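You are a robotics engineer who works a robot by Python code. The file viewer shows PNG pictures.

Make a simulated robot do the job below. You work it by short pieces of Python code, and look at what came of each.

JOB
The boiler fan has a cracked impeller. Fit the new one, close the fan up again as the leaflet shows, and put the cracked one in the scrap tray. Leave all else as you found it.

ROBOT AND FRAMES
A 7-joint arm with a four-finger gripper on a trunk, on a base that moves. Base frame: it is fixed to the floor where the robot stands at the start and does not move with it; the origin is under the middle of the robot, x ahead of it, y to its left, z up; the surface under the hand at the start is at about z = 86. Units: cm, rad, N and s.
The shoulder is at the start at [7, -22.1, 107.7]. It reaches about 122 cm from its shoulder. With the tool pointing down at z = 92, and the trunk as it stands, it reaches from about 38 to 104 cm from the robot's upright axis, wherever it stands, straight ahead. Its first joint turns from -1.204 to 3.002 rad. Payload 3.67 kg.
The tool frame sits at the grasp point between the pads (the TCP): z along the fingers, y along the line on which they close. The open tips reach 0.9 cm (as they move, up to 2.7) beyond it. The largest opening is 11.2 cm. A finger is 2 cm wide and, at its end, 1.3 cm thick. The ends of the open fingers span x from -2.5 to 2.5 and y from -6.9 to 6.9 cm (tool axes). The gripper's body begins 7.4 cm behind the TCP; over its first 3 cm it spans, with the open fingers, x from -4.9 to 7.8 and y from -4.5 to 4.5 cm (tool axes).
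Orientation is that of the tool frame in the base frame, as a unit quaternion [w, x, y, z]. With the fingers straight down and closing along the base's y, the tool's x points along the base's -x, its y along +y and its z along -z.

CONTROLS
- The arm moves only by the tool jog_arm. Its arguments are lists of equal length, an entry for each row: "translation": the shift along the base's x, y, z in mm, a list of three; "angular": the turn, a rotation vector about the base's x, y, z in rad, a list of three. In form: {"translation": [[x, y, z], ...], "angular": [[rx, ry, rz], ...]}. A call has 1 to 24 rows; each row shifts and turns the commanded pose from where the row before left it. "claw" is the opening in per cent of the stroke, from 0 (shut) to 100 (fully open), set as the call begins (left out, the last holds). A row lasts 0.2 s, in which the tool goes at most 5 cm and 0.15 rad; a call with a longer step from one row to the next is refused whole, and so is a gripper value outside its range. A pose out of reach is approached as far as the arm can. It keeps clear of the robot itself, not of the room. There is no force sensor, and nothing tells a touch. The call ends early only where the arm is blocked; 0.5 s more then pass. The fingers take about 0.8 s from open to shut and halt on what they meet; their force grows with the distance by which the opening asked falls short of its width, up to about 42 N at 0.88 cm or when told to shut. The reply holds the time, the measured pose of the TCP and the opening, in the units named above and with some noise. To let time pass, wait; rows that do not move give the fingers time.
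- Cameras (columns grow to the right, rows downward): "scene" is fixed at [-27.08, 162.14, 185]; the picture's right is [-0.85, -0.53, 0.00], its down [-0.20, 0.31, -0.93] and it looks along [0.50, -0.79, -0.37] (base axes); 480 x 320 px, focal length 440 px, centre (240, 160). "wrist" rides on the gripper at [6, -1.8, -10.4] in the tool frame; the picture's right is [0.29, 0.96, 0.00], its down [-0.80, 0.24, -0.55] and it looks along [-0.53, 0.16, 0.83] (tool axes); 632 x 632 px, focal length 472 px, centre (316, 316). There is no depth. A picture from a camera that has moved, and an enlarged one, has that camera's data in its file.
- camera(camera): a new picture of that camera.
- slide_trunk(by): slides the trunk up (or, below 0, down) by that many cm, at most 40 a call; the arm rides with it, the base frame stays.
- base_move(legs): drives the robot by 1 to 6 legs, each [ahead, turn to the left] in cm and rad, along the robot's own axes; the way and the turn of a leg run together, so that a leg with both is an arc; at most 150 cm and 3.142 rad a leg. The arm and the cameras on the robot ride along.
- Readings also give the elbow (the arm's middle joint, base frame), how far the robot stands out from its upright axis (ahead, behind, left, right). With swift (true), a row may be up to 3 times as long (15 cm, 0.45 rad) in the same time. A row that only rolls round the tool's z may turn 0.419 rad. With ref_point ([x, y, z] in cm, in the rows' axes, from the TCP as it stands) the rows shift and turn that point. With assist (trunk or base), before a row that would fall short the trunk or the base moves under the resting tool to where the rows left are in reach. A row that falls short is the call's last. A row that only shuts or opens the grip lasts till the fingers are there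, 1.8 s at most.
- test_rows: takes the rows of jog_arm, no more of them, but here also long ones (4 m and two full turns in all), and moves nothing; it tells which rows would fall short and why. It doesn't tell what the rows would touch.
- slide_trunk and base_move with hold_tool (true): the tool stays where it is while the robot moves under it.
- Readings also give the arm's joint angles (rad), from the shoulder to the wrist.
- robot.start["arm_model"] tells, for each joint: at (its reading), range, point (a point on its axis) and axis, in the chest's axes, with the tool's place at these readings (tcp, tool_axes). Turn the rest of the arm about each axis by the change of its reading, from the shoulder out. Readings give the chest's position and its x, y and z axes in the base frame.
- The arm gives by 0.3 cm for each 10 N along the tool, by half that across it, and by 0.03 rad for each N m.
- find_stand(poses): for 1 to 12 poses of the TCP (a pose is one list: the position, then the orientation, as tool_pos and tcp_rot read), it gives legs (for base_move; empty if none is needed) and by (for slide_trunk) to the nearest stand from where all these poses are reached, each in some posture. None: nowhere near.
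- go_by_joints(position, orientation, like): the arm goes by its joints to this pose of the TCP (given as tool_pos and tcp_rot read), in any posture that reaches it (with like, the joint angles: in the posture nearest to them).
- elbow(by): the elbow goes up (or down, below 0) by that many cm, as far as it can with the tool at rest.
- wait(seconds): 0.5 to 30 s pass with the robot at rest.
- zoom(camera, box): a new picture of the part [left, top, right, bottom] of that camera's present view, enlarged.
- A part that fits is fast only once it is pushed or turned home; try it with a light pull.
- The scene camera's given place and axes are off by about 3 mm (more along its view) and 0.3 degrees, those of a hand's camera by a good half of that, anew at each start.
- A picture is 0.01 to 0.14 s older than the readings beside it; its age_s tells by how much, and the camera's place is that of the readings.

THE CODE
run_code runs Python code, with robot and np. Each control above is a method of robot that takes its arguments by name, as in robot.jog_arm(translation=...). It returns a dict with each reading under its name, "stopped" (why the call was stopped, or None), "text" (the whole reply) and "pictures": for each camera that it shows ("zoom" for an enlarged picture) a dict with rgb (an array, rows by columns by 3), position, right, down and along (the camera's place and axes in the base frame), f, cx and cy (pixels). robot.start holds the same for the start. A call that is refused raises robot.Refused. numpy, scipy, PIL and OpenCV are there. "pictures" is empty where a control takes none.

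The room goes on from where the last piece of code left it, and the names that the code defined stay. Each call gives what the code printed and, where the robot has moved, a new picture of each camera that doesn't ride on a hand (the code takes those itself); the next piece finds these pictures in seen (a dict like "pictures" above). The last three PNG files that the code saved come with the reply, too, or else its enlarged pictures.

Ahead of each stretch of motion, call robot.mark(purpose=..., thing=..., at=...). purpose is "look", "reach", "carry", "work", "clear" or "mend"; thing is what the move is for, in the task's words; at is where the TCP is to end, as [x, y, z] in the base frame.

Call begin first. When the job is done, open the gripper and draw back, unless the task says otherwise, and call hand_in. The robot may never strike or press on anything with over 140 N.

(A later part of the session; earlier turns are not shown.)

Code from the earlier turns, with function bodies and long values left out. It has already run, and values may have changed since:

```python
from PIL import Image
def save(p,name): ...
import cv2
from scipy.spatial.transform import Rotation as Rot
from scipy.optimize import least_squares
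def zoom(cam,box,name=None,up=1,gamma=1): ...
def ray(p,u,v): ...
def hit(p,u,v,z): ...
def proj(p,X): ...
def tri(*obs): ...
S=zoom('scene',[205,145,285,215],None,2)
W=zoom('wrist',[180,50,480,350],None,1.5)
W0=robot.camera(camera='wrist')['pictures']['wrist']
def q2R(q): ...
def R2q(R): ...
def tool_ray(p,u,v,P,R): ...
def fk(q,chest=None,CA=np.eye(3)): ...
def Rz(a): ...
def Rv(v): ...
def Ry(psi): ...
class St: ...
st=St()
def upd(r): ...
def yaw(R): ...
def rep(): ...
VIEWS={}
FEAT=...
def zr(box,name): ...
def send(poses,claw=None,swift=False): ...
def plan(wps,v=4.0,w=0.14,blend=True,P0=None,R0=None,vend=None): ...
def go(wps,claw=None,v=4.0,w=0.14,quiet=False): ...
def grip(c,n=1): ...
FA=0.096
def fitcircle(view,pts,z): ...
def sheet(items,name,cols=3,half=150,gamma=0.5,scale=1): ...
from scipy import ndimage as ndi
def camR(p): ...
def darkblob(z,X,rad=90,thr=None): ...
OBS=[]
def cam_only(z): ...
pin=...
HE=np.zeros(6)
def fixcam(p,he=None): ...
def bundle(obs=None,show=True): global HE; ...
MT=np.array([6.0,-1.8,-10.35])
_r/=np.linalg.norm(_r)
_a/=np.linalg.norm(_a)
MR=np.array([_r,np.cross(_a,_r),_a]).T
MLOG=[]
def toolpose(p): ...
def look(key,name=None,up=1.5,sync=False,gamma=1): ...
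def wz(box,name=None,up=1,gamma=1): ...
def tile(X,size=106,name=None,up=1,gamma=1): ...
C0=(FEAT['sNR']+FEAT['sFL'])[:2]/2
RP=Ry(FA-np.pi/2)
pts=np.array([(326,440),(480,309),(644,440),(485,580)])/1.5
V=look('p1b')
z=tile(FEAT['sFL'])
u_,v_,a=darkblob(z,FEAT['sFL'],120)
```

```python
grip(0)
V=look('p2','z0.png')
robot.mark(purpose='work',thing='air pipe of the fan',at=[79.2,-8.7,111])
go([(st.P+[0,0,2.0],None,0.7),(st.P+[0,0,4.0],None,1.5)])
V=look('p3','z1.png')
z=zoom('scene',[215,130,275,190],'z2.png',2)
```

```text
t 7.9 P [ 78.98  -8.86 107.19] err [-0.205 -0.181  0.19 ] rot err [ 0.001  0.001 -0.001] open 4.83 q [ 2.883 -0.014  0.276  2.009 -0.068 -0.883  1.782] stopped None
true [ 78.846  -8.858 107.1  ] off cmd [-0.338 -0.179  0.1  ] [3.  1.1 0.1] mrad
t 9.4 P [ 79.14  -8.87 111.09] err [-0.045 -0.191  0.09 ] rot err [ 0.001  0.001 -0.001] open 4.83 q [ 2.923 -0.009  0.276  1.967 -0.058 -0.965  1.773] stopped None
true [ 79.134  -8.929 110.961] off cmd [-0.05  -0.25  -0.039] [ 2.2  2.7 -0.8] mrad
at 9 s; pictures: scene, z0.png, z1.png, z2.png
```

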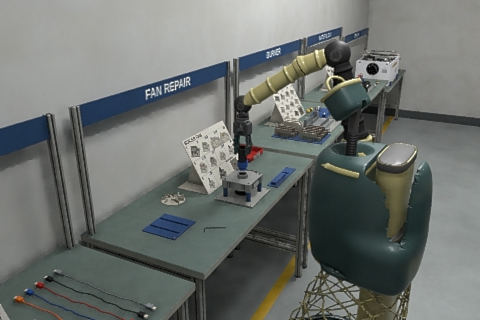

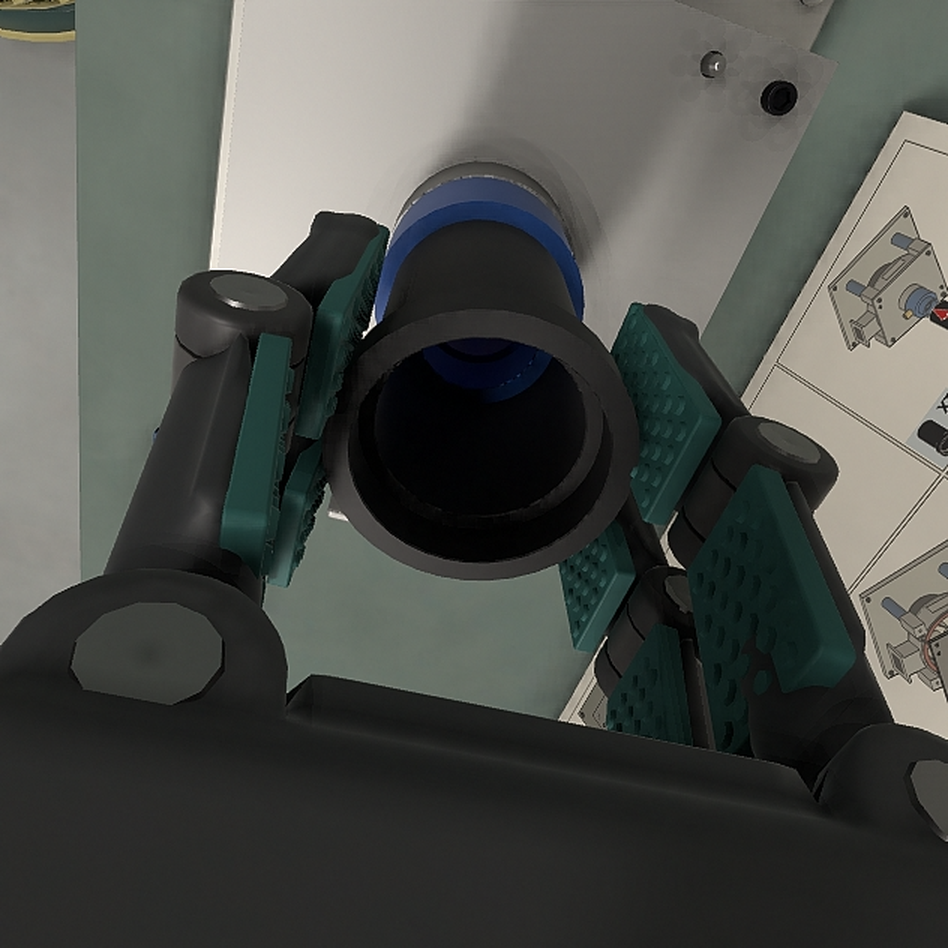

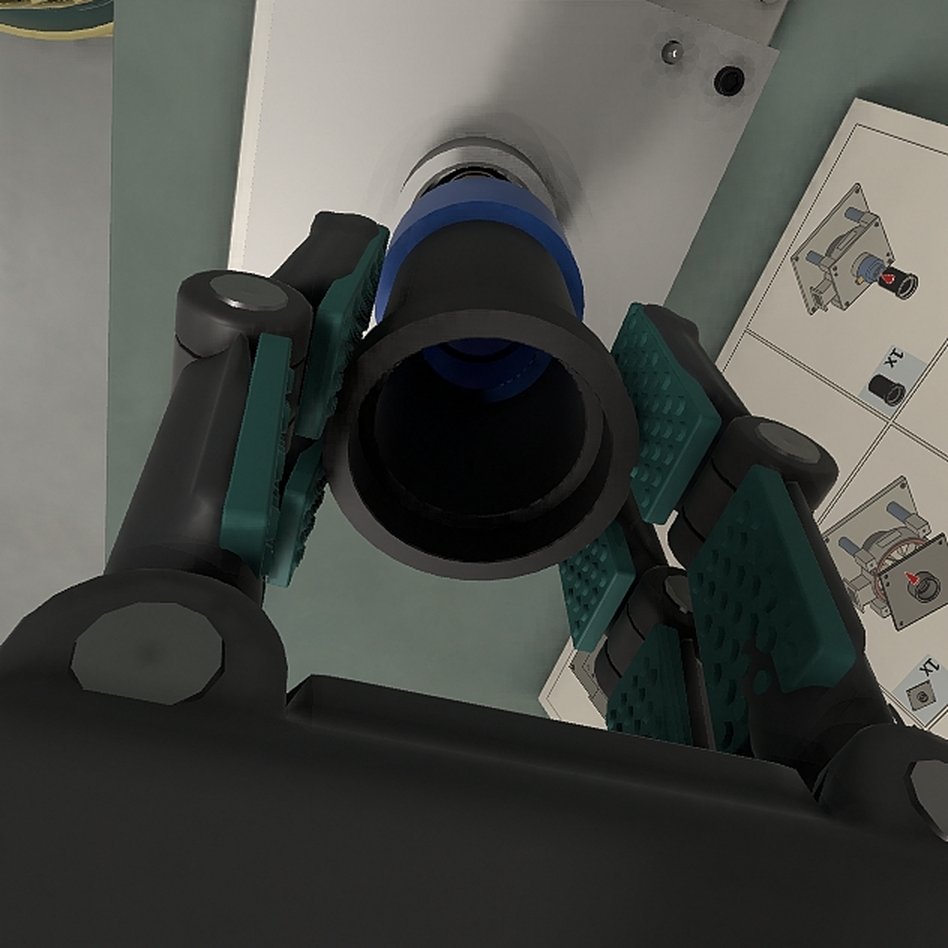

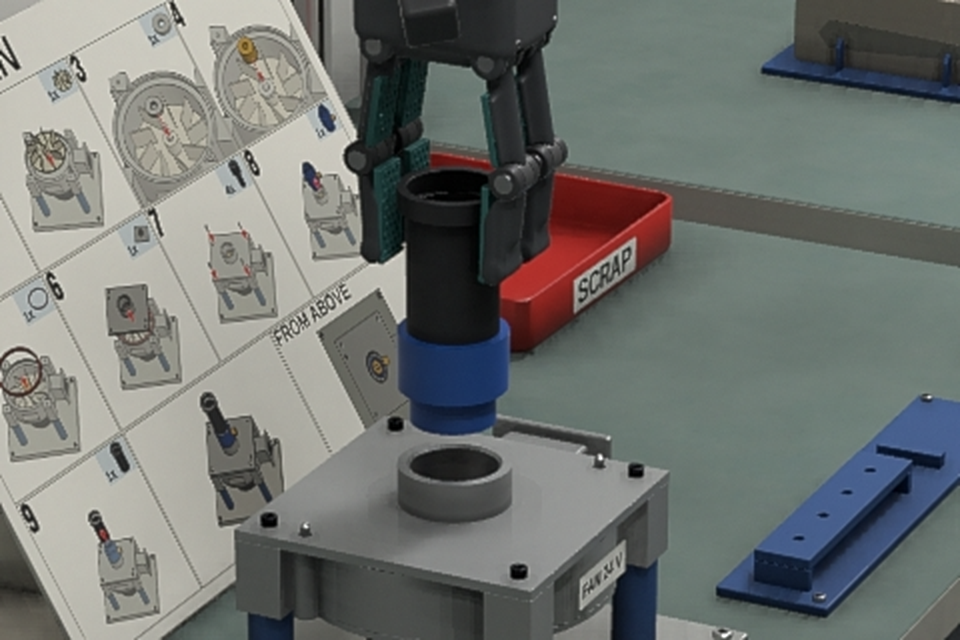

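```python
print(tri((fixcam(W0),366,321),(fixcam(VIEWS['b1']),430,191.5),(fixcam(VIEWS['p0']),545,64)))
print(tri((fixcam(W),906,212),(fixcam(W),906,212),(fixcam(S),545,569))[0])
print('base corner FR',tri((fixcam(W),131,686),(fixcam(VIEWS['b1']),522/2,217/2)))
print('cover corner FR',tri((fixcam(W),198,766),(fixcam(VIEWS['b1']),594/2,204/2),(fixcam(VIEWS['p0']),777/2,551/2)))
print('cover corner FL',tri((fixcam(W),678,845),(fixcam(VIEWS['b1']),969/2,280/2),(fixcam(VIEWS['p0']),982/2,72/2)))
# scene camera: shift it so that it agrees with the wrist camera on the screws
def sz(box,name=None,up=2,gamma=1):
    z=zoom('scene',box,name,up,gamma); z['position']=np.array(z['position'])+SOFF; return z
SOFF=np.zeros(3); z=sz([215,130,275,190])
ds=[]
for k,(u,v) in {'sNR':(636,470),'sNL':(519,572),'sFL':(268,520),'sFR':(395,424)}.items():
    if k=='sNL': continue
    o,d=ray(z,u,v); e=FEAT[k]-o; ds.append(e-d*(e@d))
print(np.array(ds)); SOFF=np.mean(ds,0); z=sz([215,130,275,190])
def zat(p,u,v,xy):
    o,d=ray(p,u,v); t=((np.array(xy)-o[:2])@d[:2])/(d[:2]@d[:2]); return (o+t*d)[2]
f=-np.array(z['along'][:2]);f/=np.linalg.norm(f)
print('pipe top',zat(z,455,203,C0+2.58*f),'spigot bottom',zat(z,454,432,C0+1.95*f),'body bottom',zat(z,454,406,C0+2.55*f),'collar top',zat(z,455,482,C0+2.6*f),'collar bottom',zat(z,455,519,C0+2.6*f))
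S2=dict(S);S2['position']=np.array(S['position'])+SOFF
X=tri((fixcam(W),906,212),(S2,545,569));print(X,zat(S2,545,581,X[0][:2]))
```

```text
(array([93.809,  0.321, 85.516]), [0.195, 0.14, 0.213])
[68.212  1.148 87.684]
base corner FR (array([ 90.361, -18.613,  86.824]), [0.009, 0.009])
cover corner FR (array([ 87.401, -15.543,  95.887]), [0.007, 0.006, 0.004])
cover corner FL (array([86.036, -0.416, 95.845]), [0.02, 0.021, 0.026])
[[-0.375  0.225 -0.885]
 [-0.392  0.083 -0.654]
 [-0.423  0.127 -0.801]]
pipe top 111.58627426896665 spigot bottom 100.10334166676257 body bottom 101.65188226816034 collar top 97.87035270408968 collar bottom 96.00132319516605
(array([67.722,  1.259, 86.427]), [0.138, 0.138]) 85.68411091819075
at 9 s; pictures: 079_zoom.png, 080_zoom.png
```

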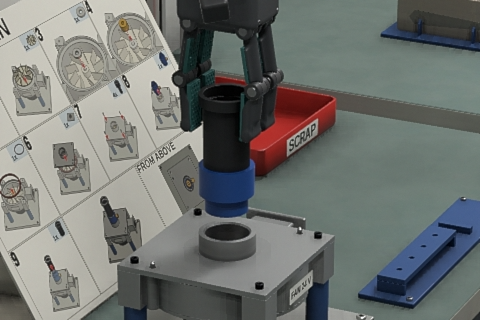

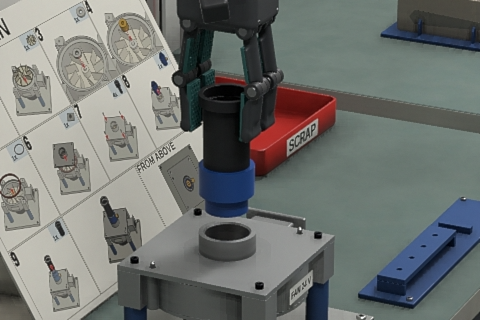

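```python
PIPE_HOME=np.array([C0[0],C0[1],107.0]); PIPE_PARK=np.array([86.0,-40.0,96.75])
robot.mark(purpose='carry',thing='air pipe with venturi',at=list(PIPE_PARK))
go([([81,-17,111.5],None),([84.5,-32,108],None),([86,-40,100.5],None),([86,-40,97.6],None,1.6),(PIPE_PARK,None,0.5)])
V=look('p4','z0.png')
z=sz([225,130,285,190],'z1.png')
```

```text
t 13.1 P [ 85.98 -40.11  96.92] err [-0.02 -0.11  0.17] rot err [ 0.001  0.001 -0.001] open 4.83 q [ 2.691  0.318 -0.098  1.885 -0.339 -0.792  1.478] stopped None
true [ 85.956 -40.128  96.915] off cmd [-0.044 -0.128  0.165] [2.9 3.4 0.8] mrad
at 13 s; pictures: scene, z0.png, z1.png
```

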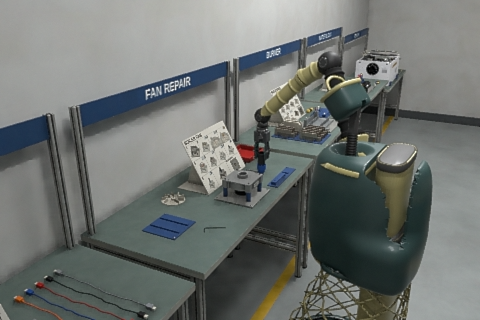

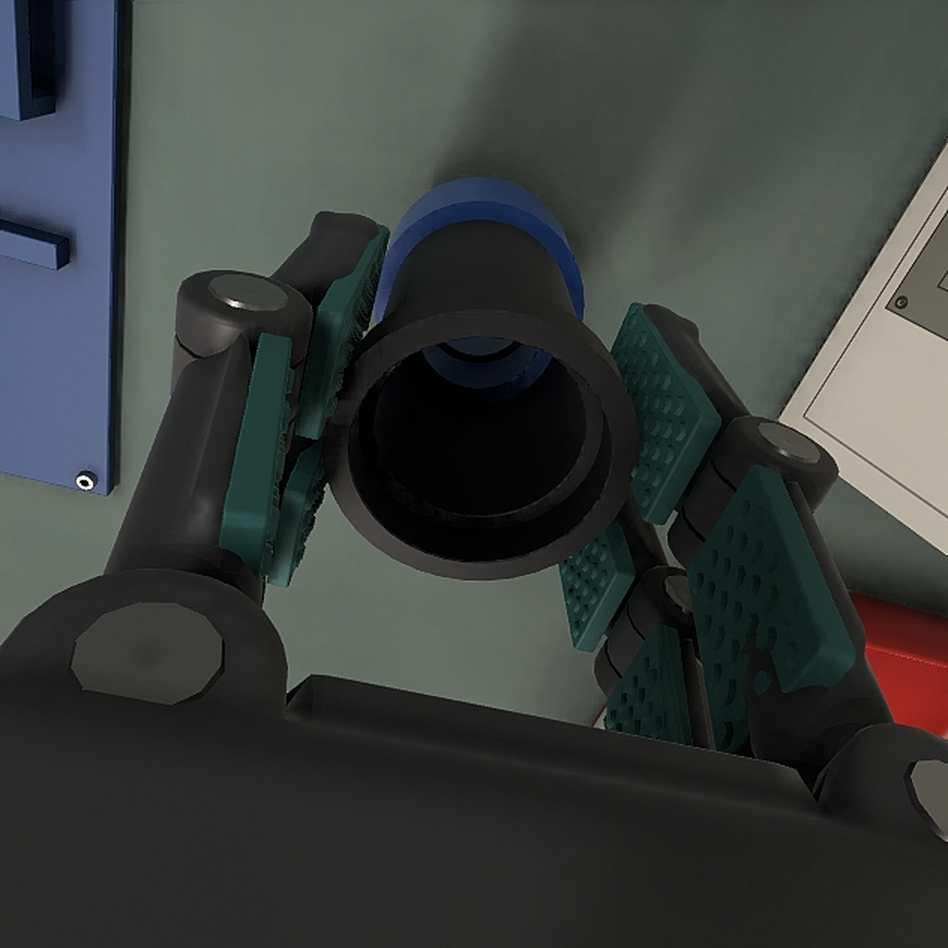

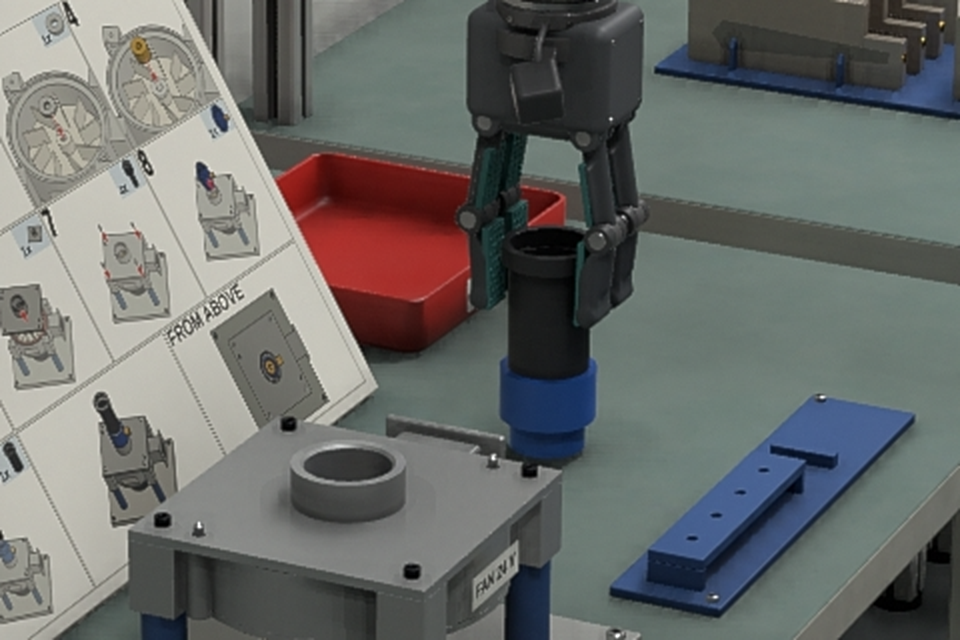

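```python
robot.mark(purpose='clear',thing='air pipe with venturi',at=[86,-40,103])
send([(st.P,st.R)]*2+plan([([86,-40,102.5],None)],v=3),claw=62); rep()
V=look('p5','z0.png',1)
GX=1.5
def at(X,R,off):  # TCP position that puts the tool point off on X
    return np.asarray(X,float)-R@np.asarray(off,float)
tgt=at([FEAT['sFR'][0],FEAT['sFR'][1],98.5],RP,[GX,0,2.7])
robot.mark(purpose='reach',thing='cover screw, far right',at=list(tgt))
go([([86,-30,104],None),(tgt+[0,-3,1.5],None),(tgt,None,2)],claw=16)
V=look('s0','z1.png',2)
z=sz([220,145,270,195],'z2.png')
```

```text
t 15.0 P [ 85.97 -40.07 102.63] err [-0.03 -0.07  0.13] rot err [ 0.001 -0.001 -0.001] open 6.93 q [ 2.763  0.312 -0.091  1.854 -0.325 -0.895  1.471] stopped None
true [ 85.763 -40.047 102.602] off cmd [-0.237 -0.047  0.102] [ 2.5  1.6 -1.2] mrad
t 17.0 P [ 86.45 -16.03 101.31] err [ 0.176 -0.078  0.11 ] rot err [ 0.001  0.001 -0.001] open 1.78 q [ 2.714  0.049  0.173  1.908 -0.155 -0.824  1.712] stopped None
true [ 86.409 -16.174 101.322] off cmd [ 0.135 -0.222  0.122] [ 1.   0.8 -1.7] mrad
at 17 s; pictures: scene, z0.png, z1.png, z2.png
```

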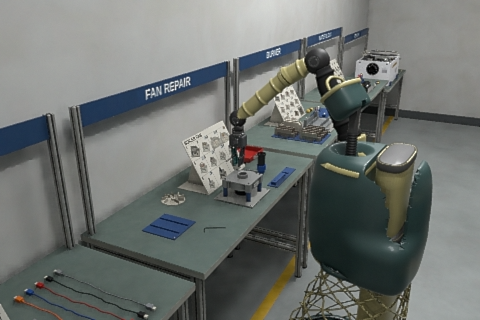

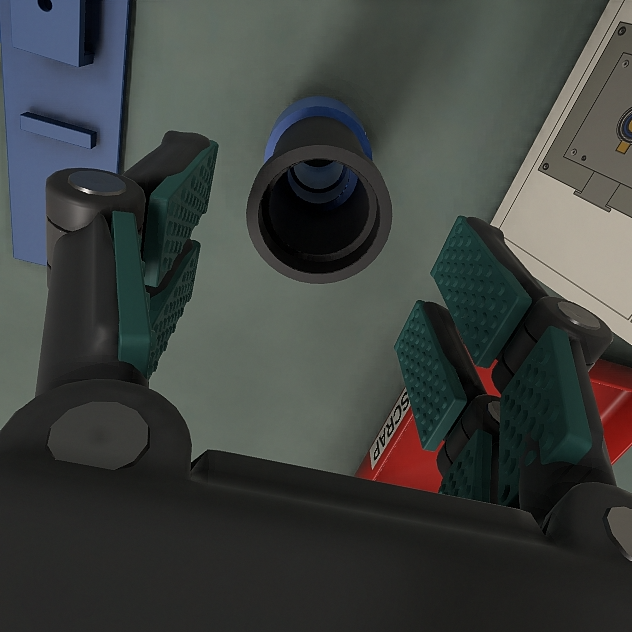

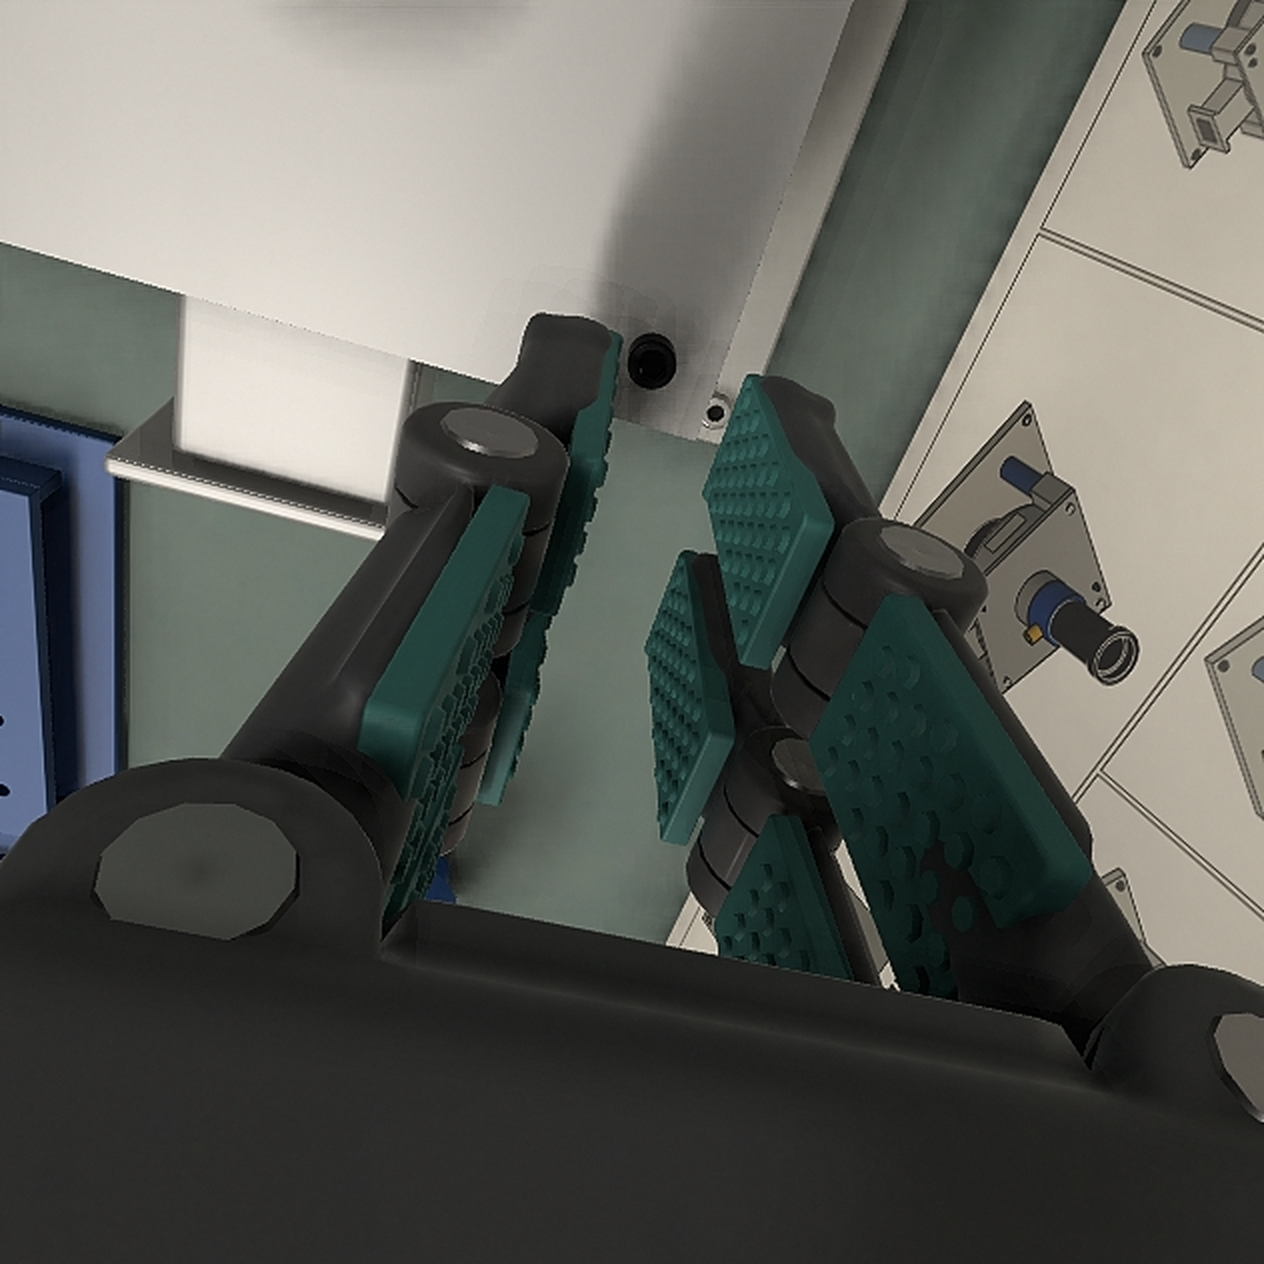

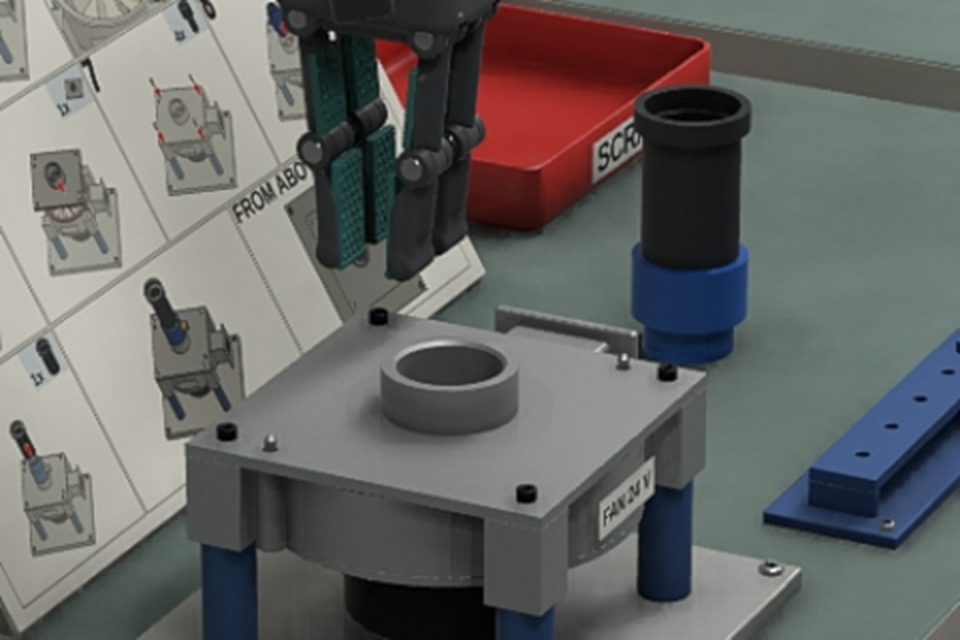

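```python
A=wz([250,140,430,320],'z0.png',2,0.6)
Bz=wz([220,250,420,450],'z1.png',2,0.6)
```

```text
at 17 s; pictures: z0.png, z1.png
```

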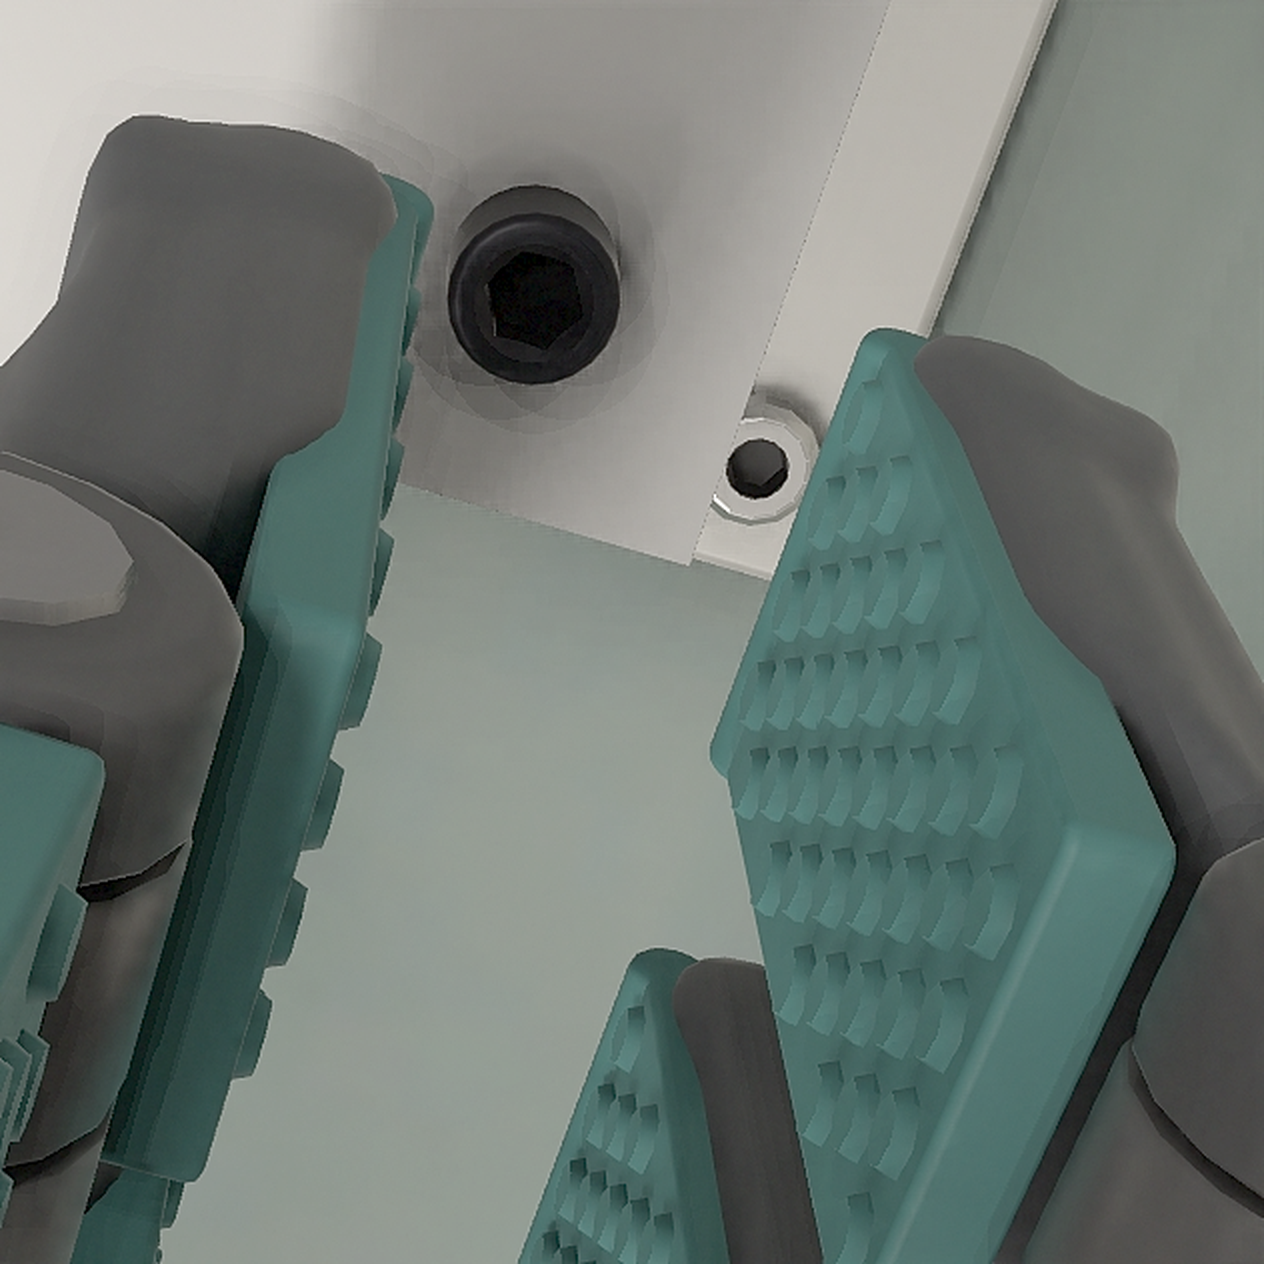

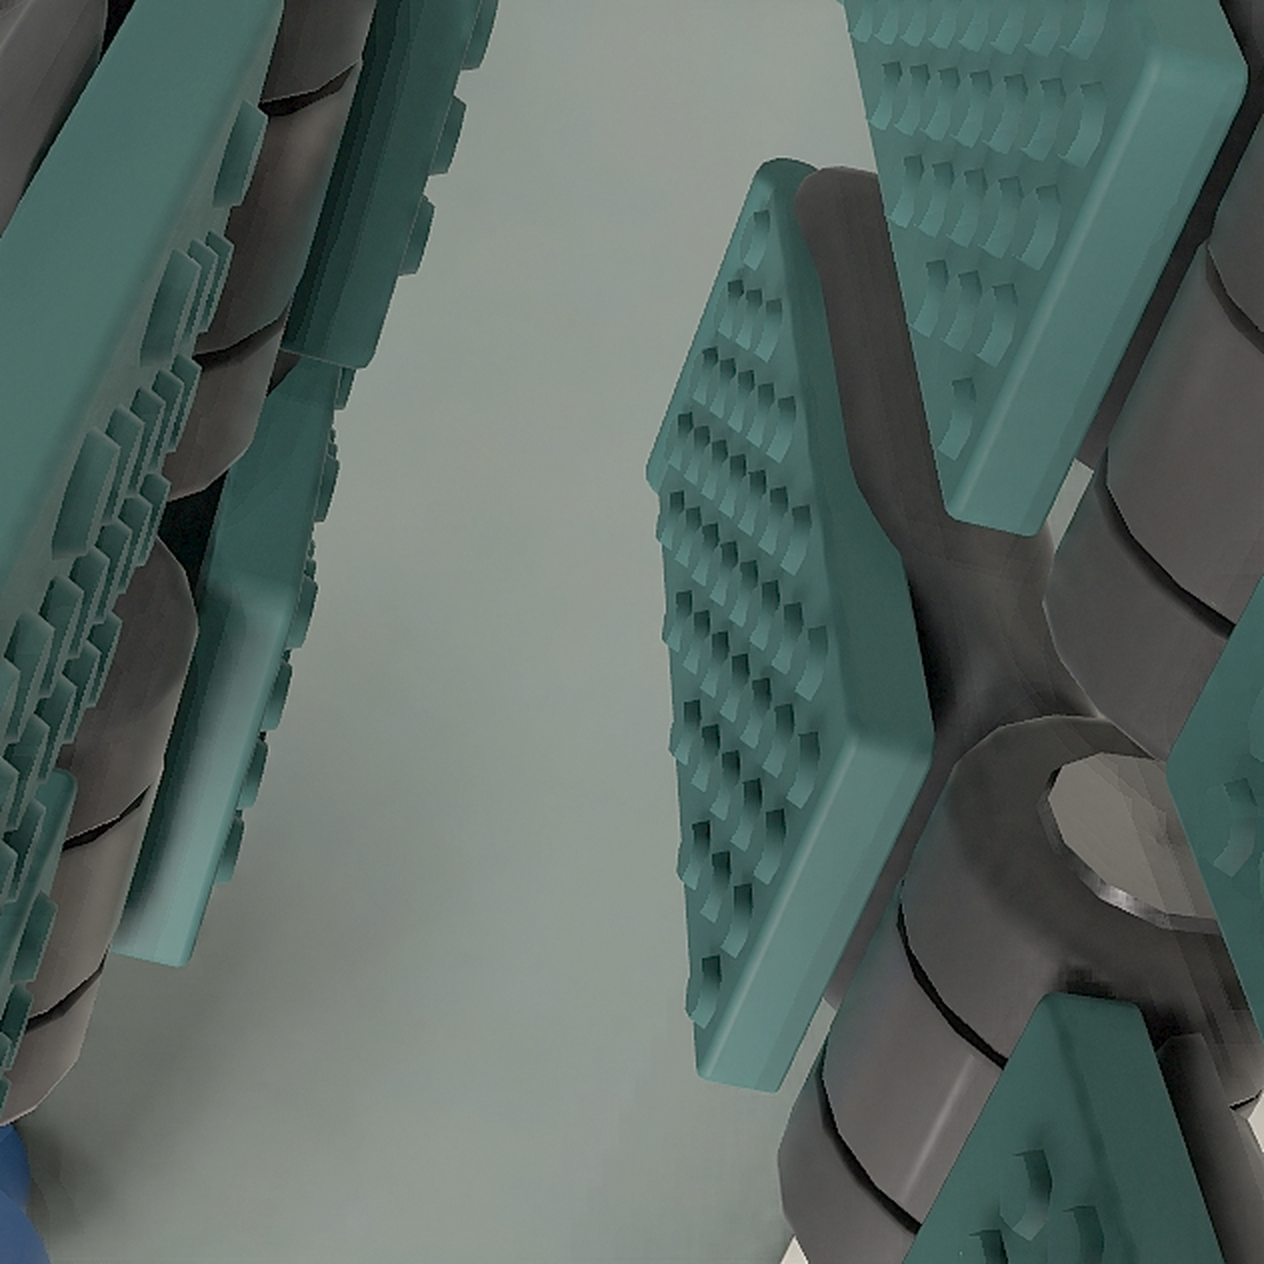

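```python
def nrm(p,u,v): return ((u-p['cx'])/p['f'],(v-p['cy'])/p['f'])
F2={'f':471.7*2,'cx':632,'cy':632}
PO=[] # opening, side, x, tip(1)/base(0), normalised uv, sigma
for side,x,t,u,v in [(1,2.5,1,866,328),(1,.5,1,706,762),(1,2.5,0,1072,830),(-1,2.5,1,440,192),(-1,2.5,0,366,630),(-1,.5,0,203,1185)]: PO.append((1.78,side,x,t,nrm(A,u,v),0.0015))
for side,x,t,u,v in [(1,.5,0,948,517),(1,-.5,1,762,160),(1,-2.5,1,643,477),(1,-.5,0,856,738),(1,-2.5,0,697,1080),(-1,-.5,0,296,600),(-1,-2.5,0,186,969)]: PO.append((1.78,side,x,t,nrm(Bz,u,v),0.0015))
for side,x,t,u,v in [(-1,2.5,1,235,257),(-1,.5,1,225,420),(-1,-.5,1,220,484),(-1,-2.5,1,213,614),(1,2.5,1,1088,514),(1,.5,1,1014,631),(1,-.5,1,981,684),(1,-2.5,1,920,781),(1,.5,0,1170,862),(1,-.5,0,1112,926)]: PO.append((11.2,side,x,t,nrm(F2,u,v),0.003))
for side,x,t,u,v in [(-1,2.5,1,376,274),(-1,2.5,0,240,398),(-1,-.5,1,347,480),(1,2.5,1,970,454),(1,.5,1,908,566),(1,2.5,0,1117,640),(1,.5,0,1020,765),(1,-.5,1,880,624),(1,-2.5,1,830,718),(1,-.5,0,978,825),(1,-2.5,0,902,931)]: PO.append((8.4,side,x,t,nrm(F2,u,v),0.003))
def padres(x,prior=True):
    C=MT+x[:3];R=MR@Rv(x[3:6]);zt={11.2:x[13],8.4:x[6],1.78:x[7]};out=[]
    for w,s,xx,t,uv,sg in PO:
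        xc=np.sign(xx)*(x[10]+(abs(xx)-1.5)*x[11])
        X=np.array([xc,s*(w/2+x[9]+(0 if t else x[12])),zt[w]-(0 if t else x[8])]);Y=R.T@(X-C);out+=list((Y[:2]/Y[2]-uv)/sg)
    return np.r_[out,x[:3]/0.2,x[3:6]/0.004,(x[13]-0.9)/0.05,(x[10]-1.5)/0.03]
s=least_squares(padres,np.r_[np.zeros(6),2,2.7,4.4,0.05,1.5,1,0,0.9],loss='soft_l1')
sd=np.sqrt(np.diag(np.linalg.inv(s.jac.T@s.jac)))
for n,a,b in zip('dx dy dz rx ry rz zt8.4 zt1.78 L delta xc xhalf tilt zt11'.split(),s.x,sd): print(n,round(a,4),round(b,4))
print(np.round(s.fun,1))
print('as camera-frame shift',MR.T@s.x[:3],' bundle HE',HE)
print(np.mean([m[0] for m in MLOG],0),np.mean([m[1] for m in MLOG],0))
```

```text
dx 0.1917 0.041
dy -0.1048 0.0284
dz -0.1855 0.0678
rx 0.0003 0.0029
ry -0.0008 0.0021
rz -0.0008 0.0017
zt8.4 1.9819 0.06
zt1.78 2.6521 0.0618
L 4.3991 0.0352
delta 0.006 0.013
xc 1.5018 0.0089
xhalf 0.9833 0.0074
tilt 0.191 0.0124
zt11 0.9086 0.0505
[ 0.1 -0.6  0.2 -2.3  1.  -0.2  0.3  0.9  0.1  0.1 -1.2  0.5  0.3  0.5 -0.7  0.2  0.1 -1.8 -0.4 -1.5  0.   0.3  0.5 -0.1 -0.3  0.5 -0.3  1.7 -0.3 -0.7 -0.1
  2.  -0.4 -1.5  0.1  0.1  0.3 -0.1 -0.3  0.5  0.6 -1.  -0.3  0.2  1.  -0.8  0.1  0.7  0.6 -3.1 -0.2  1.2  0.3  0.1  0.4  1.4 -0.8 -3.9 -0.6  0.5  0.   0.1
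  0.2 -0.3 -1.2  1.4  0.2  0.3  1.  -0.5 -0.9  0.1 -0.2 -0.2  0.2  0.1]
as camera-frame shift [-0.045 -0.075 -0.273]  bundle HE [-0.002 -0.012 -0.033  0.004 -0.005  0.008]
[  5.939  -1.851 -10.284] [ 0.     0.001 -0.   ]
at 17 s; pictures: none, as the robot has not moved
```

```python
CT=MT+s.x[:3]; HE0=np.r_[MR.T@s.x[:3],s.x[3:6]]
def fanpt(g,k):
    cx,cy,a,hs,hc,zc,hh,px,py,pz,bx,by,bz,bo=g
    sg={'NR':(-1,-1),'NL':(-1,1),'FL':(1,1),'FR':(1,-1)}[k[1:]]
    if k[0]=='s': L=[sg[0]*hs,sg[1]*hs,zc+hh/2]
    elif k[0]=='c': L=[sg[0]*hc,sg[1]*hc,zc]
    elif k[0]=='p': L=[sg[0]*px,sg[1]*py,zc+pz]
    elif k[0]=='b': L=[sg[0]*bx,sg[1]*by+bo,bz]
    return Rz(a)@np.array(L)+[cx,cy,0]
G0=np.array([79.18,-8.68,0.09,6.37,7.57,95.87,0.5,4.4,6.55,0.7,9.2,9.9,87.0,-1])
OB2=[]
def addob(v,p,k,u,w,sig): OB2.append((v,k,np.array(nrm(p,u,w)),sig/p['f']))
names=['start']*4+['b1']*2+['p0']*3+['start','start','b1','p0','p0']
for nme,(p,k,u,w,sg) in zip(names,OBS): addob(nme,p,k,u,w,sg*1.2)
for k,(u,w) in {'cNR':(265,254),'cNL':(839,371),'cFL':(678,845),'cFR':(198,766),'bNR':(219,99),'bNL':(870,240),'bFR':(158,670)}.items(): addob('start',W,k,u,w,1.2)
for k,(u,w) in {'cFL':(969,280),'cFR':(594,204),'bFR':(543,202),'bFL':(945,286)}.items(): addob('b1',F2,k,u,w,1.2)
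for k,(u,w) in {'cFL':(982,72),'cFR':(777,551)}.items(): addob('p0',F2,k,u,w,1.2)
addob('s0',A,'cFR',690,566,2); addob('s0',A,'bFR',758,468,3)
z=tile(FEAT['sFR']); u_,v_,a=darkblob(z,FEAT['sFR'],130); addob('s0',z,'sFR',u_,v_,1.5)
RAW={k:(VIEWS[k].get('raw') or VIEWS[k]) for k in ['start','b1','p0','s0']}
def bundle2():
    vs=list(RAW)
    def res(x):
        he=x[:6];g=x[6:20];out=[(he-HE0)/[.04,.04,.06,.0025,.002,.0017],(g-G0)/3,[(g[6]-0.5)/0.02]]
        cams={}
        for i,v in enumerate(vs):
            d=x[20+6*i:26+6*i];out.append(d/[.11,.11,.11,.0012,.0012,.0012]);q=fixcam(RAW[v],he);cams[v]=(q['position']+d[:3],Rv(d[3:])@camR(q))
        for v,k,uv,sg in OB2:
            Y=cams[v][1].T@(fanpt(g,k)-cams[v][0]);out.append((Y[:2]/Y[2]-uv)/sg)
        return np.concatenate(out)
    s=least_squares(res,np.r_[HE0,G0,np.zeros(6*len(vs))],x_scale='jac');sd=np.sqrt(np.diag(np.linalg.inv(s.jac.T@s.jac)))
    print('he',s.x[:3],s.x[3:6]*1000,sd[3:6]*1000);print('g',s.x[6:20]);print('sd',sd[6:20])
    for i,v in enumerate(vs): print(v,s.x[20+6*i:23+6*i],s.x[23+6*i:26+6*i]*1000)
    print(np.round(np.linalg.norm(s.fun[-2*len(OB2):].reshape(-1,2),axis=1),1))
    return s.x
xb=bundle2()
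```

```text
he [-0.05  -0.073 -0.27 ] [ 1.52  -1.791 -0.515] [1.544 1.455 1.575]
g [79.072 -8.748  0.097  6.387  7.577 96.051  0.499  4.387  6.579  0.689  9.483 10.006 86.976 -0.005]
sd [0.07  0.071 0.002 0.034 0.043 0.2   0.019 0.029 0.039 0.057 0.056 0.063 0.275 0.024]
start [ 0.023 -0.065 -0.014] [-0.346  0.428 -0.265]
b1 [0.009 0.066 0.036] [0.38  0.085 0.31 ]
p0 [-0.03  -0.143  0.065] [-0.543  0.168 -0.237]
s0 [-0.002  0.142 -0.088] [ 0.203  0.142 -0.117]
[0.8 0.4 0.6 0.3 0.1 0.1 1.7 2.5 1.5 0.6 0.6 0.8 1.4 2.4 1.1 1.7 1.3 0.7 0.2 0.6 0.2 0.7 0.2 0.6 1.1 2.4 0.7 0.5 0.2 0.5]
at 17 s; pictures: 093_zoom.png
```

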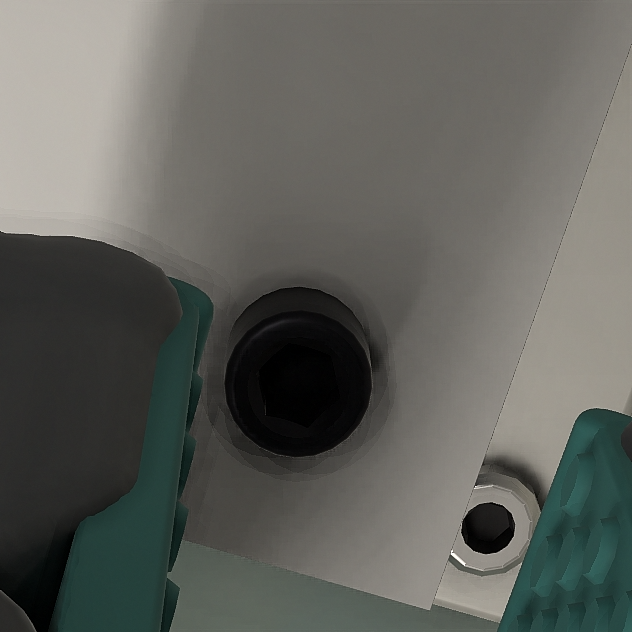

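```python
G0=np.array([79.07,-8.75,0.097,6.4,7.6,96.0,0.5,4.4,6.6,0.7,9.5,10.0,86.95,0])
HE=xb[:6].copy(); CT=MT+MR@HE[:3]; CR=MR@Rv(HE[3:])
def ztip(w): return -3.33+np.sqrt(36-(w/2-1.4)**2)
def tcam(z):
    """this picture's camera in the tool frame"""
    q=dict(z); q['position']=CT; q['right'],q['down'],q['along']=CR.T; return q
def pnp(obs,view=None,g=None):
    """obs: (picture,X,u,v,sigma px) -> true tool pose in the fan's frame"""
    view=view or st.view
    def res(d):
        P=view['P']+d[:3];R=Rv(d[3:])@view['R'];out=[d/[.2,.2,.15,.0015,.0015,.0015]]
        for p,X,u,v,sg in obs: out.append((proj(tcam(p),R.T@(np.asarray(X)-P))-[u,v])/sg)
        return np.concatenate(out)
    s=least_squares(res,np.zeros(6)); sd=np.sqrt(np.diag(np.linalg.inv(s.jac.T@s.jac)))
    P=view['P']+s.x[:3];R=Rv(s.x[3:])@view['R']
    print('pnp',P,'sd',sd[:3],'off cmd',P-st.P,'res',np.round(np.abs(s.fun[6:]).max(),1)); return P,R
SC={k:fanpt(G0,'s'+k) for k in ['NR','NL','FL','FR']}; print(SC)
Pt,Rt=pnp([(A,fanpt(G0,'cFR'),690,566,2),(A,fanpt(G0,'bFR'),758,468,3),(z,SC['FR'],u_,v_,1.5)])
print('screw in tool',Rt.T@(SC['FR']-Pt))
tgt=at([SC['FR'][0],SC['FR'][1],96.0+0.06],RP,[GX,0,2.65])
off=Pt-st.P
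robot.mark(purpose='reach',thing='cover screw, far right',at=list(tgt))
go([(tgt-off+[0,0,1.0],None,1.5),(tgt-off,None,0.6)])
V=look('s1'); A=wz([250,150,430,330],'z0.png',1.5,0.5)
z=sz([228,160,252,178],'z1.png')
```

```text
{'NR': array([ 73.32, -15.74,  96.25]), 'NL': array([72.08, -3.  , 96.25]), 'FL': array([84.82, -1.76, 96.25]), 'FR': array([ 86.06, -14.5 ,  96.25])}
pnp [ 86.406 -16.02  101.273] sd [0.018 0.031 0.097] off cmd [ 0.132 -0.068  0.073] res 0.5
screw in tool [ 1.537 -0.198  5.025]
t 18.1 P [ 86.05 -15.95  98.99] err [-0.021 -0.024  0.353] rot err [ 0.004 -0.001 -0.001] open 1.78 q [ 2.688  0.042  0.166  1.929 -0.154 -0.777  1.71 ] stopped None
true [ 86.073 -15.95   98.847] off cmd [ 0.001 -0.025  0.21 ] [3.7 0.8 0.7] mrad
at 18 s; pictures: scene, z0.png, z1.png
```

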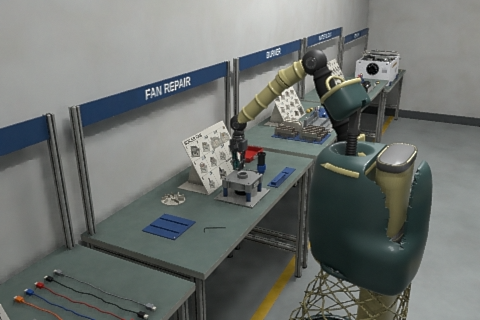

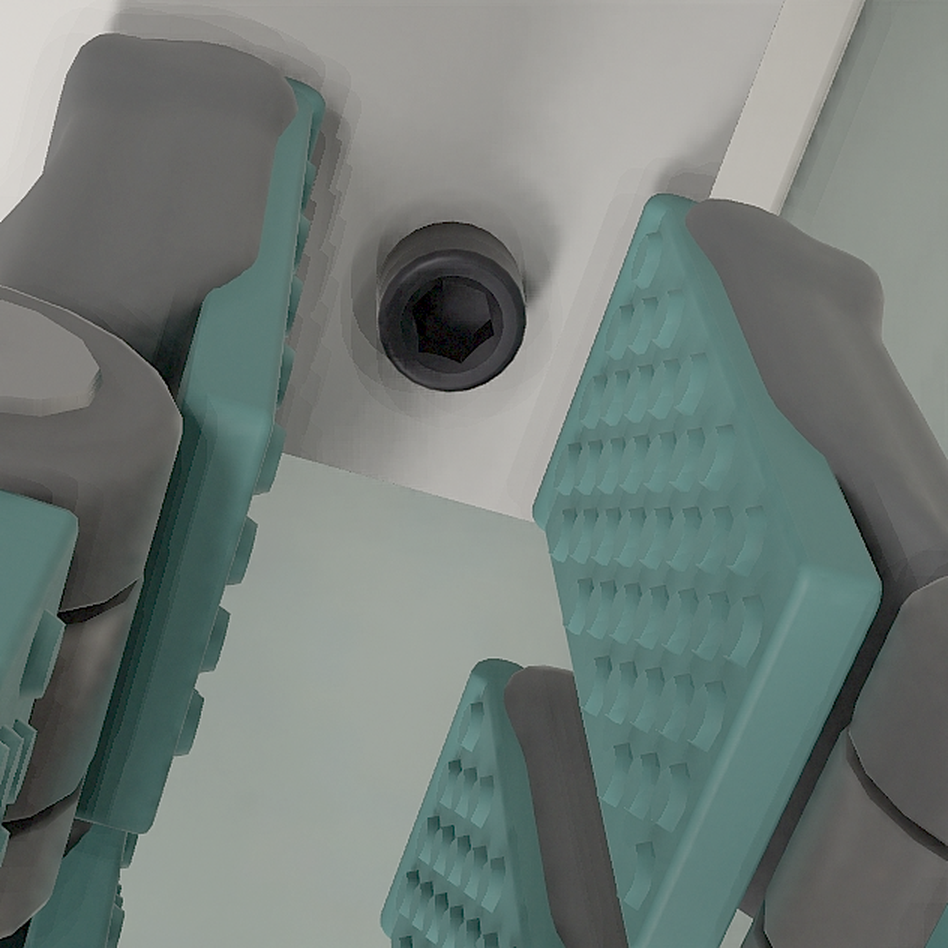

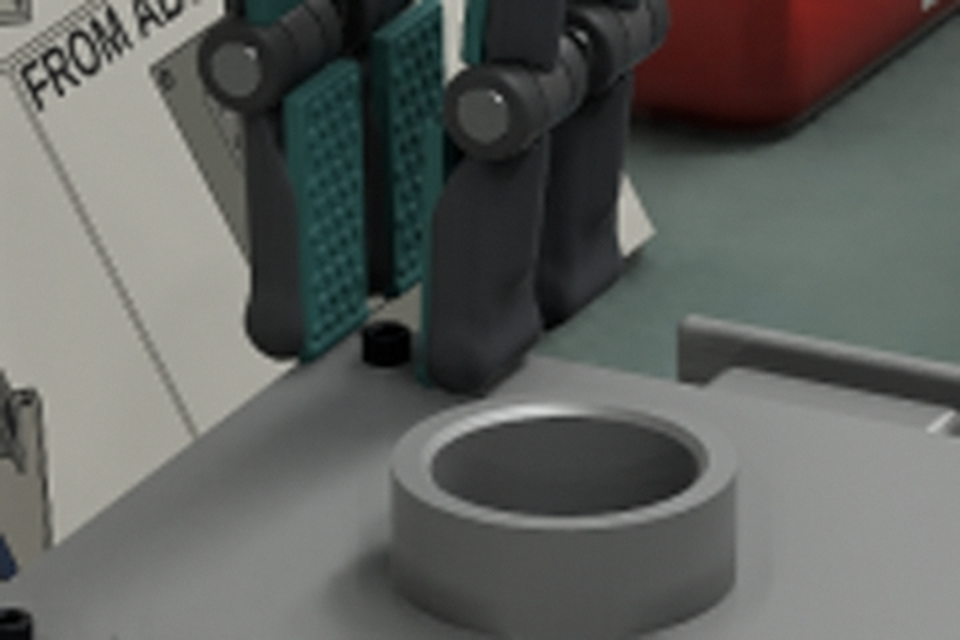

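```python
def samp(z,uv,ch=None):
    g=z['rgb'].astype(float); g=g.mean(2) if ch is None else g@np.asarray(ch,float)
    return ndi.map_coordinates(g,[uv[...,1]-.5,uv[...,0]-.5],order=1,mode='nearest')
def topview(z,Xtop,R=None,half=0.6,n=300):
    """rectified picture of the plane through Xtop (tool frame), in world-aligned axes: up = +x, left = +y"""
    R=z['R'] if R is None else R
    a=np.linspace(half,-half,n); dX,dY=np.meshgrid(a,a,indexing='ij'); D=np.stack([dX,dY,0*dX],-1)
    uv=proj(tcam(z),np.asarray(Xtop)+D@R)
    return np.stack([ndi.map_coordinates(z['rgb'][...,c].astype(float),[uv[...,1]-.5,uv[...,0]-.5],order=1) for c in range(3)],-1)
def headfit(z,X0,r=0.425,h=0.5,fixz=None,show=None,R=None):
    """fit the head's outline; X0 = guess of the top's centre in the tool frame"""
    R=z['R'] if R is None else R; c=tcam(z); th=np.linspace(0,2*np.pi,120,endpoint=False); ring=np.c_[np.cos(th),np.sin(th),0*th]
    def hull(X):
        pts=np.vstack([ring*(r-0.05),ring*(r-0.015)+[0,0,-0.015],ring*r+[0,0,-0.05],ring*r+[0,0,-h]])@R+X
        return cv2.convexHull(proj(c,pts).astype(np.float32))
    rgb=ndi.gaussian_filter(z['rgb'].astype(float),(1,1,0)); g=rgb.mean(2); green=(rgb[...,1]-rgb[...,0])/(g+8)
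    X=np.array(X0,float); uv=proj(c,X+np.array([0,0,-h/2])@R); rp=r*c['f']/np.linalg.norm(X-CT)
    for it in range(2):
        E=[]
        for t in th:
            rr=np.linspace(0.55*rp,1.6*rp,140);p=uv+rr[:,None]*[np.cos(t),np.sin(t)]
            v=ndi.map_coordinates(g,[p[:,1]-.5,p[:,0]-.5],order=1,mode='nearest');gg=ndi.map_coordinates(green,[p[:,1]-.5,p[:,0]-.5],order=1,mode='nearest')
            dv=np.gradient(np.log(v+12));i=int(np.argmax(dv[3:-6]))+3
            j=np.argmax(np.gradient(v)[max(i-3,0):i+4])+max(i-3,0)
            if gg[min(i+6,139)]<0.25 and dv[i]>0.04: E.append(p[j])
        E=np.array(E)
        def res(x):
            Xx=np.r_[x[:2],fixz if fixz is not None else x[2]];H=hull(Xx)
            return np.r_[[cv2.pointPolygonTest(H,(float(a),float(b)),True) for a,b in E],(x[2]-X0[2])*0.1]
        s=least_squares(res,X,loss='cauchy',f_scale=1.0,diff_step=None,x_scale=0.1,jac=lambda x:np.array([(res(x+d)-res(x-d))/0.01 for d in np.eye(3)*0.005]).T)
        X=np.r_[s.x[:2],fixz if fixz is not None else s.x[2]]; uv=proj(c,X+np.array([0,0,-h/2])@R)
    inl=(np.abs(s.fun[:-1])<1.5).sum()
    if show:
        im=(255*(z['rgb']/255.)**0.5).astype(np.uint8).copy(); cv2.polylines(im,[np.round((hull(X)-.5)*16).astype(np.int32)],True,(255,0,0),1,cv2.LINE_AA,4); Image.fromarray(im).save(show)
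    return X,inl
def hexang(z,X,R=None):
    """world angle of a corner of the socket, in degrees mod 60"""
    R=z['R'] if R is None else R; th=np.linspace(0,2*np.pi,360,endpoint=False); acc=0
    for rr in (0.215,0.222,0.229):
        v=samp(z,proj(tcam(z),X+np.c_[rr*np.cos(th),rr*np.sin(th),0*th]@R)); acc=acc+np.sum(-np.log(v+4)*np.exp(6j*th))/360
    return (np.degrees(np.angle(acc))/6)%60,abs(acc)/3
def ttile(X,size=106,name=None,up=1,gamma=1):
    u,v=proj(tcam(st.view),X); u=min(max(u,size/2),632-size/2); v=min(max(v,size/2),632-size/2)
    return wz([u-size/2,v-size/2,u+size/2,v+size/2],name,up,gamma)
def showtop(z,X,name,half=0.6):
    t=topview(z,X,half=half,n=500); Image.fromarray((255*(np.clip(t,0,255)/255)**0.4).astype(np.uint8)).save(name)
z=ttile([1.5,0,2.2]); X,n=headfit(z,[1.5,0,2.2],show='z0.png'); print(X,n,hexang(z,X)); showtop(z,X,'z1.png')
```

```text
[1.372 0.13  2.929] 87 (np.float64(9.148885559883512), np.float64(0.10548137246457784))
at 18 s; pictures: z0.png, z1.png
```

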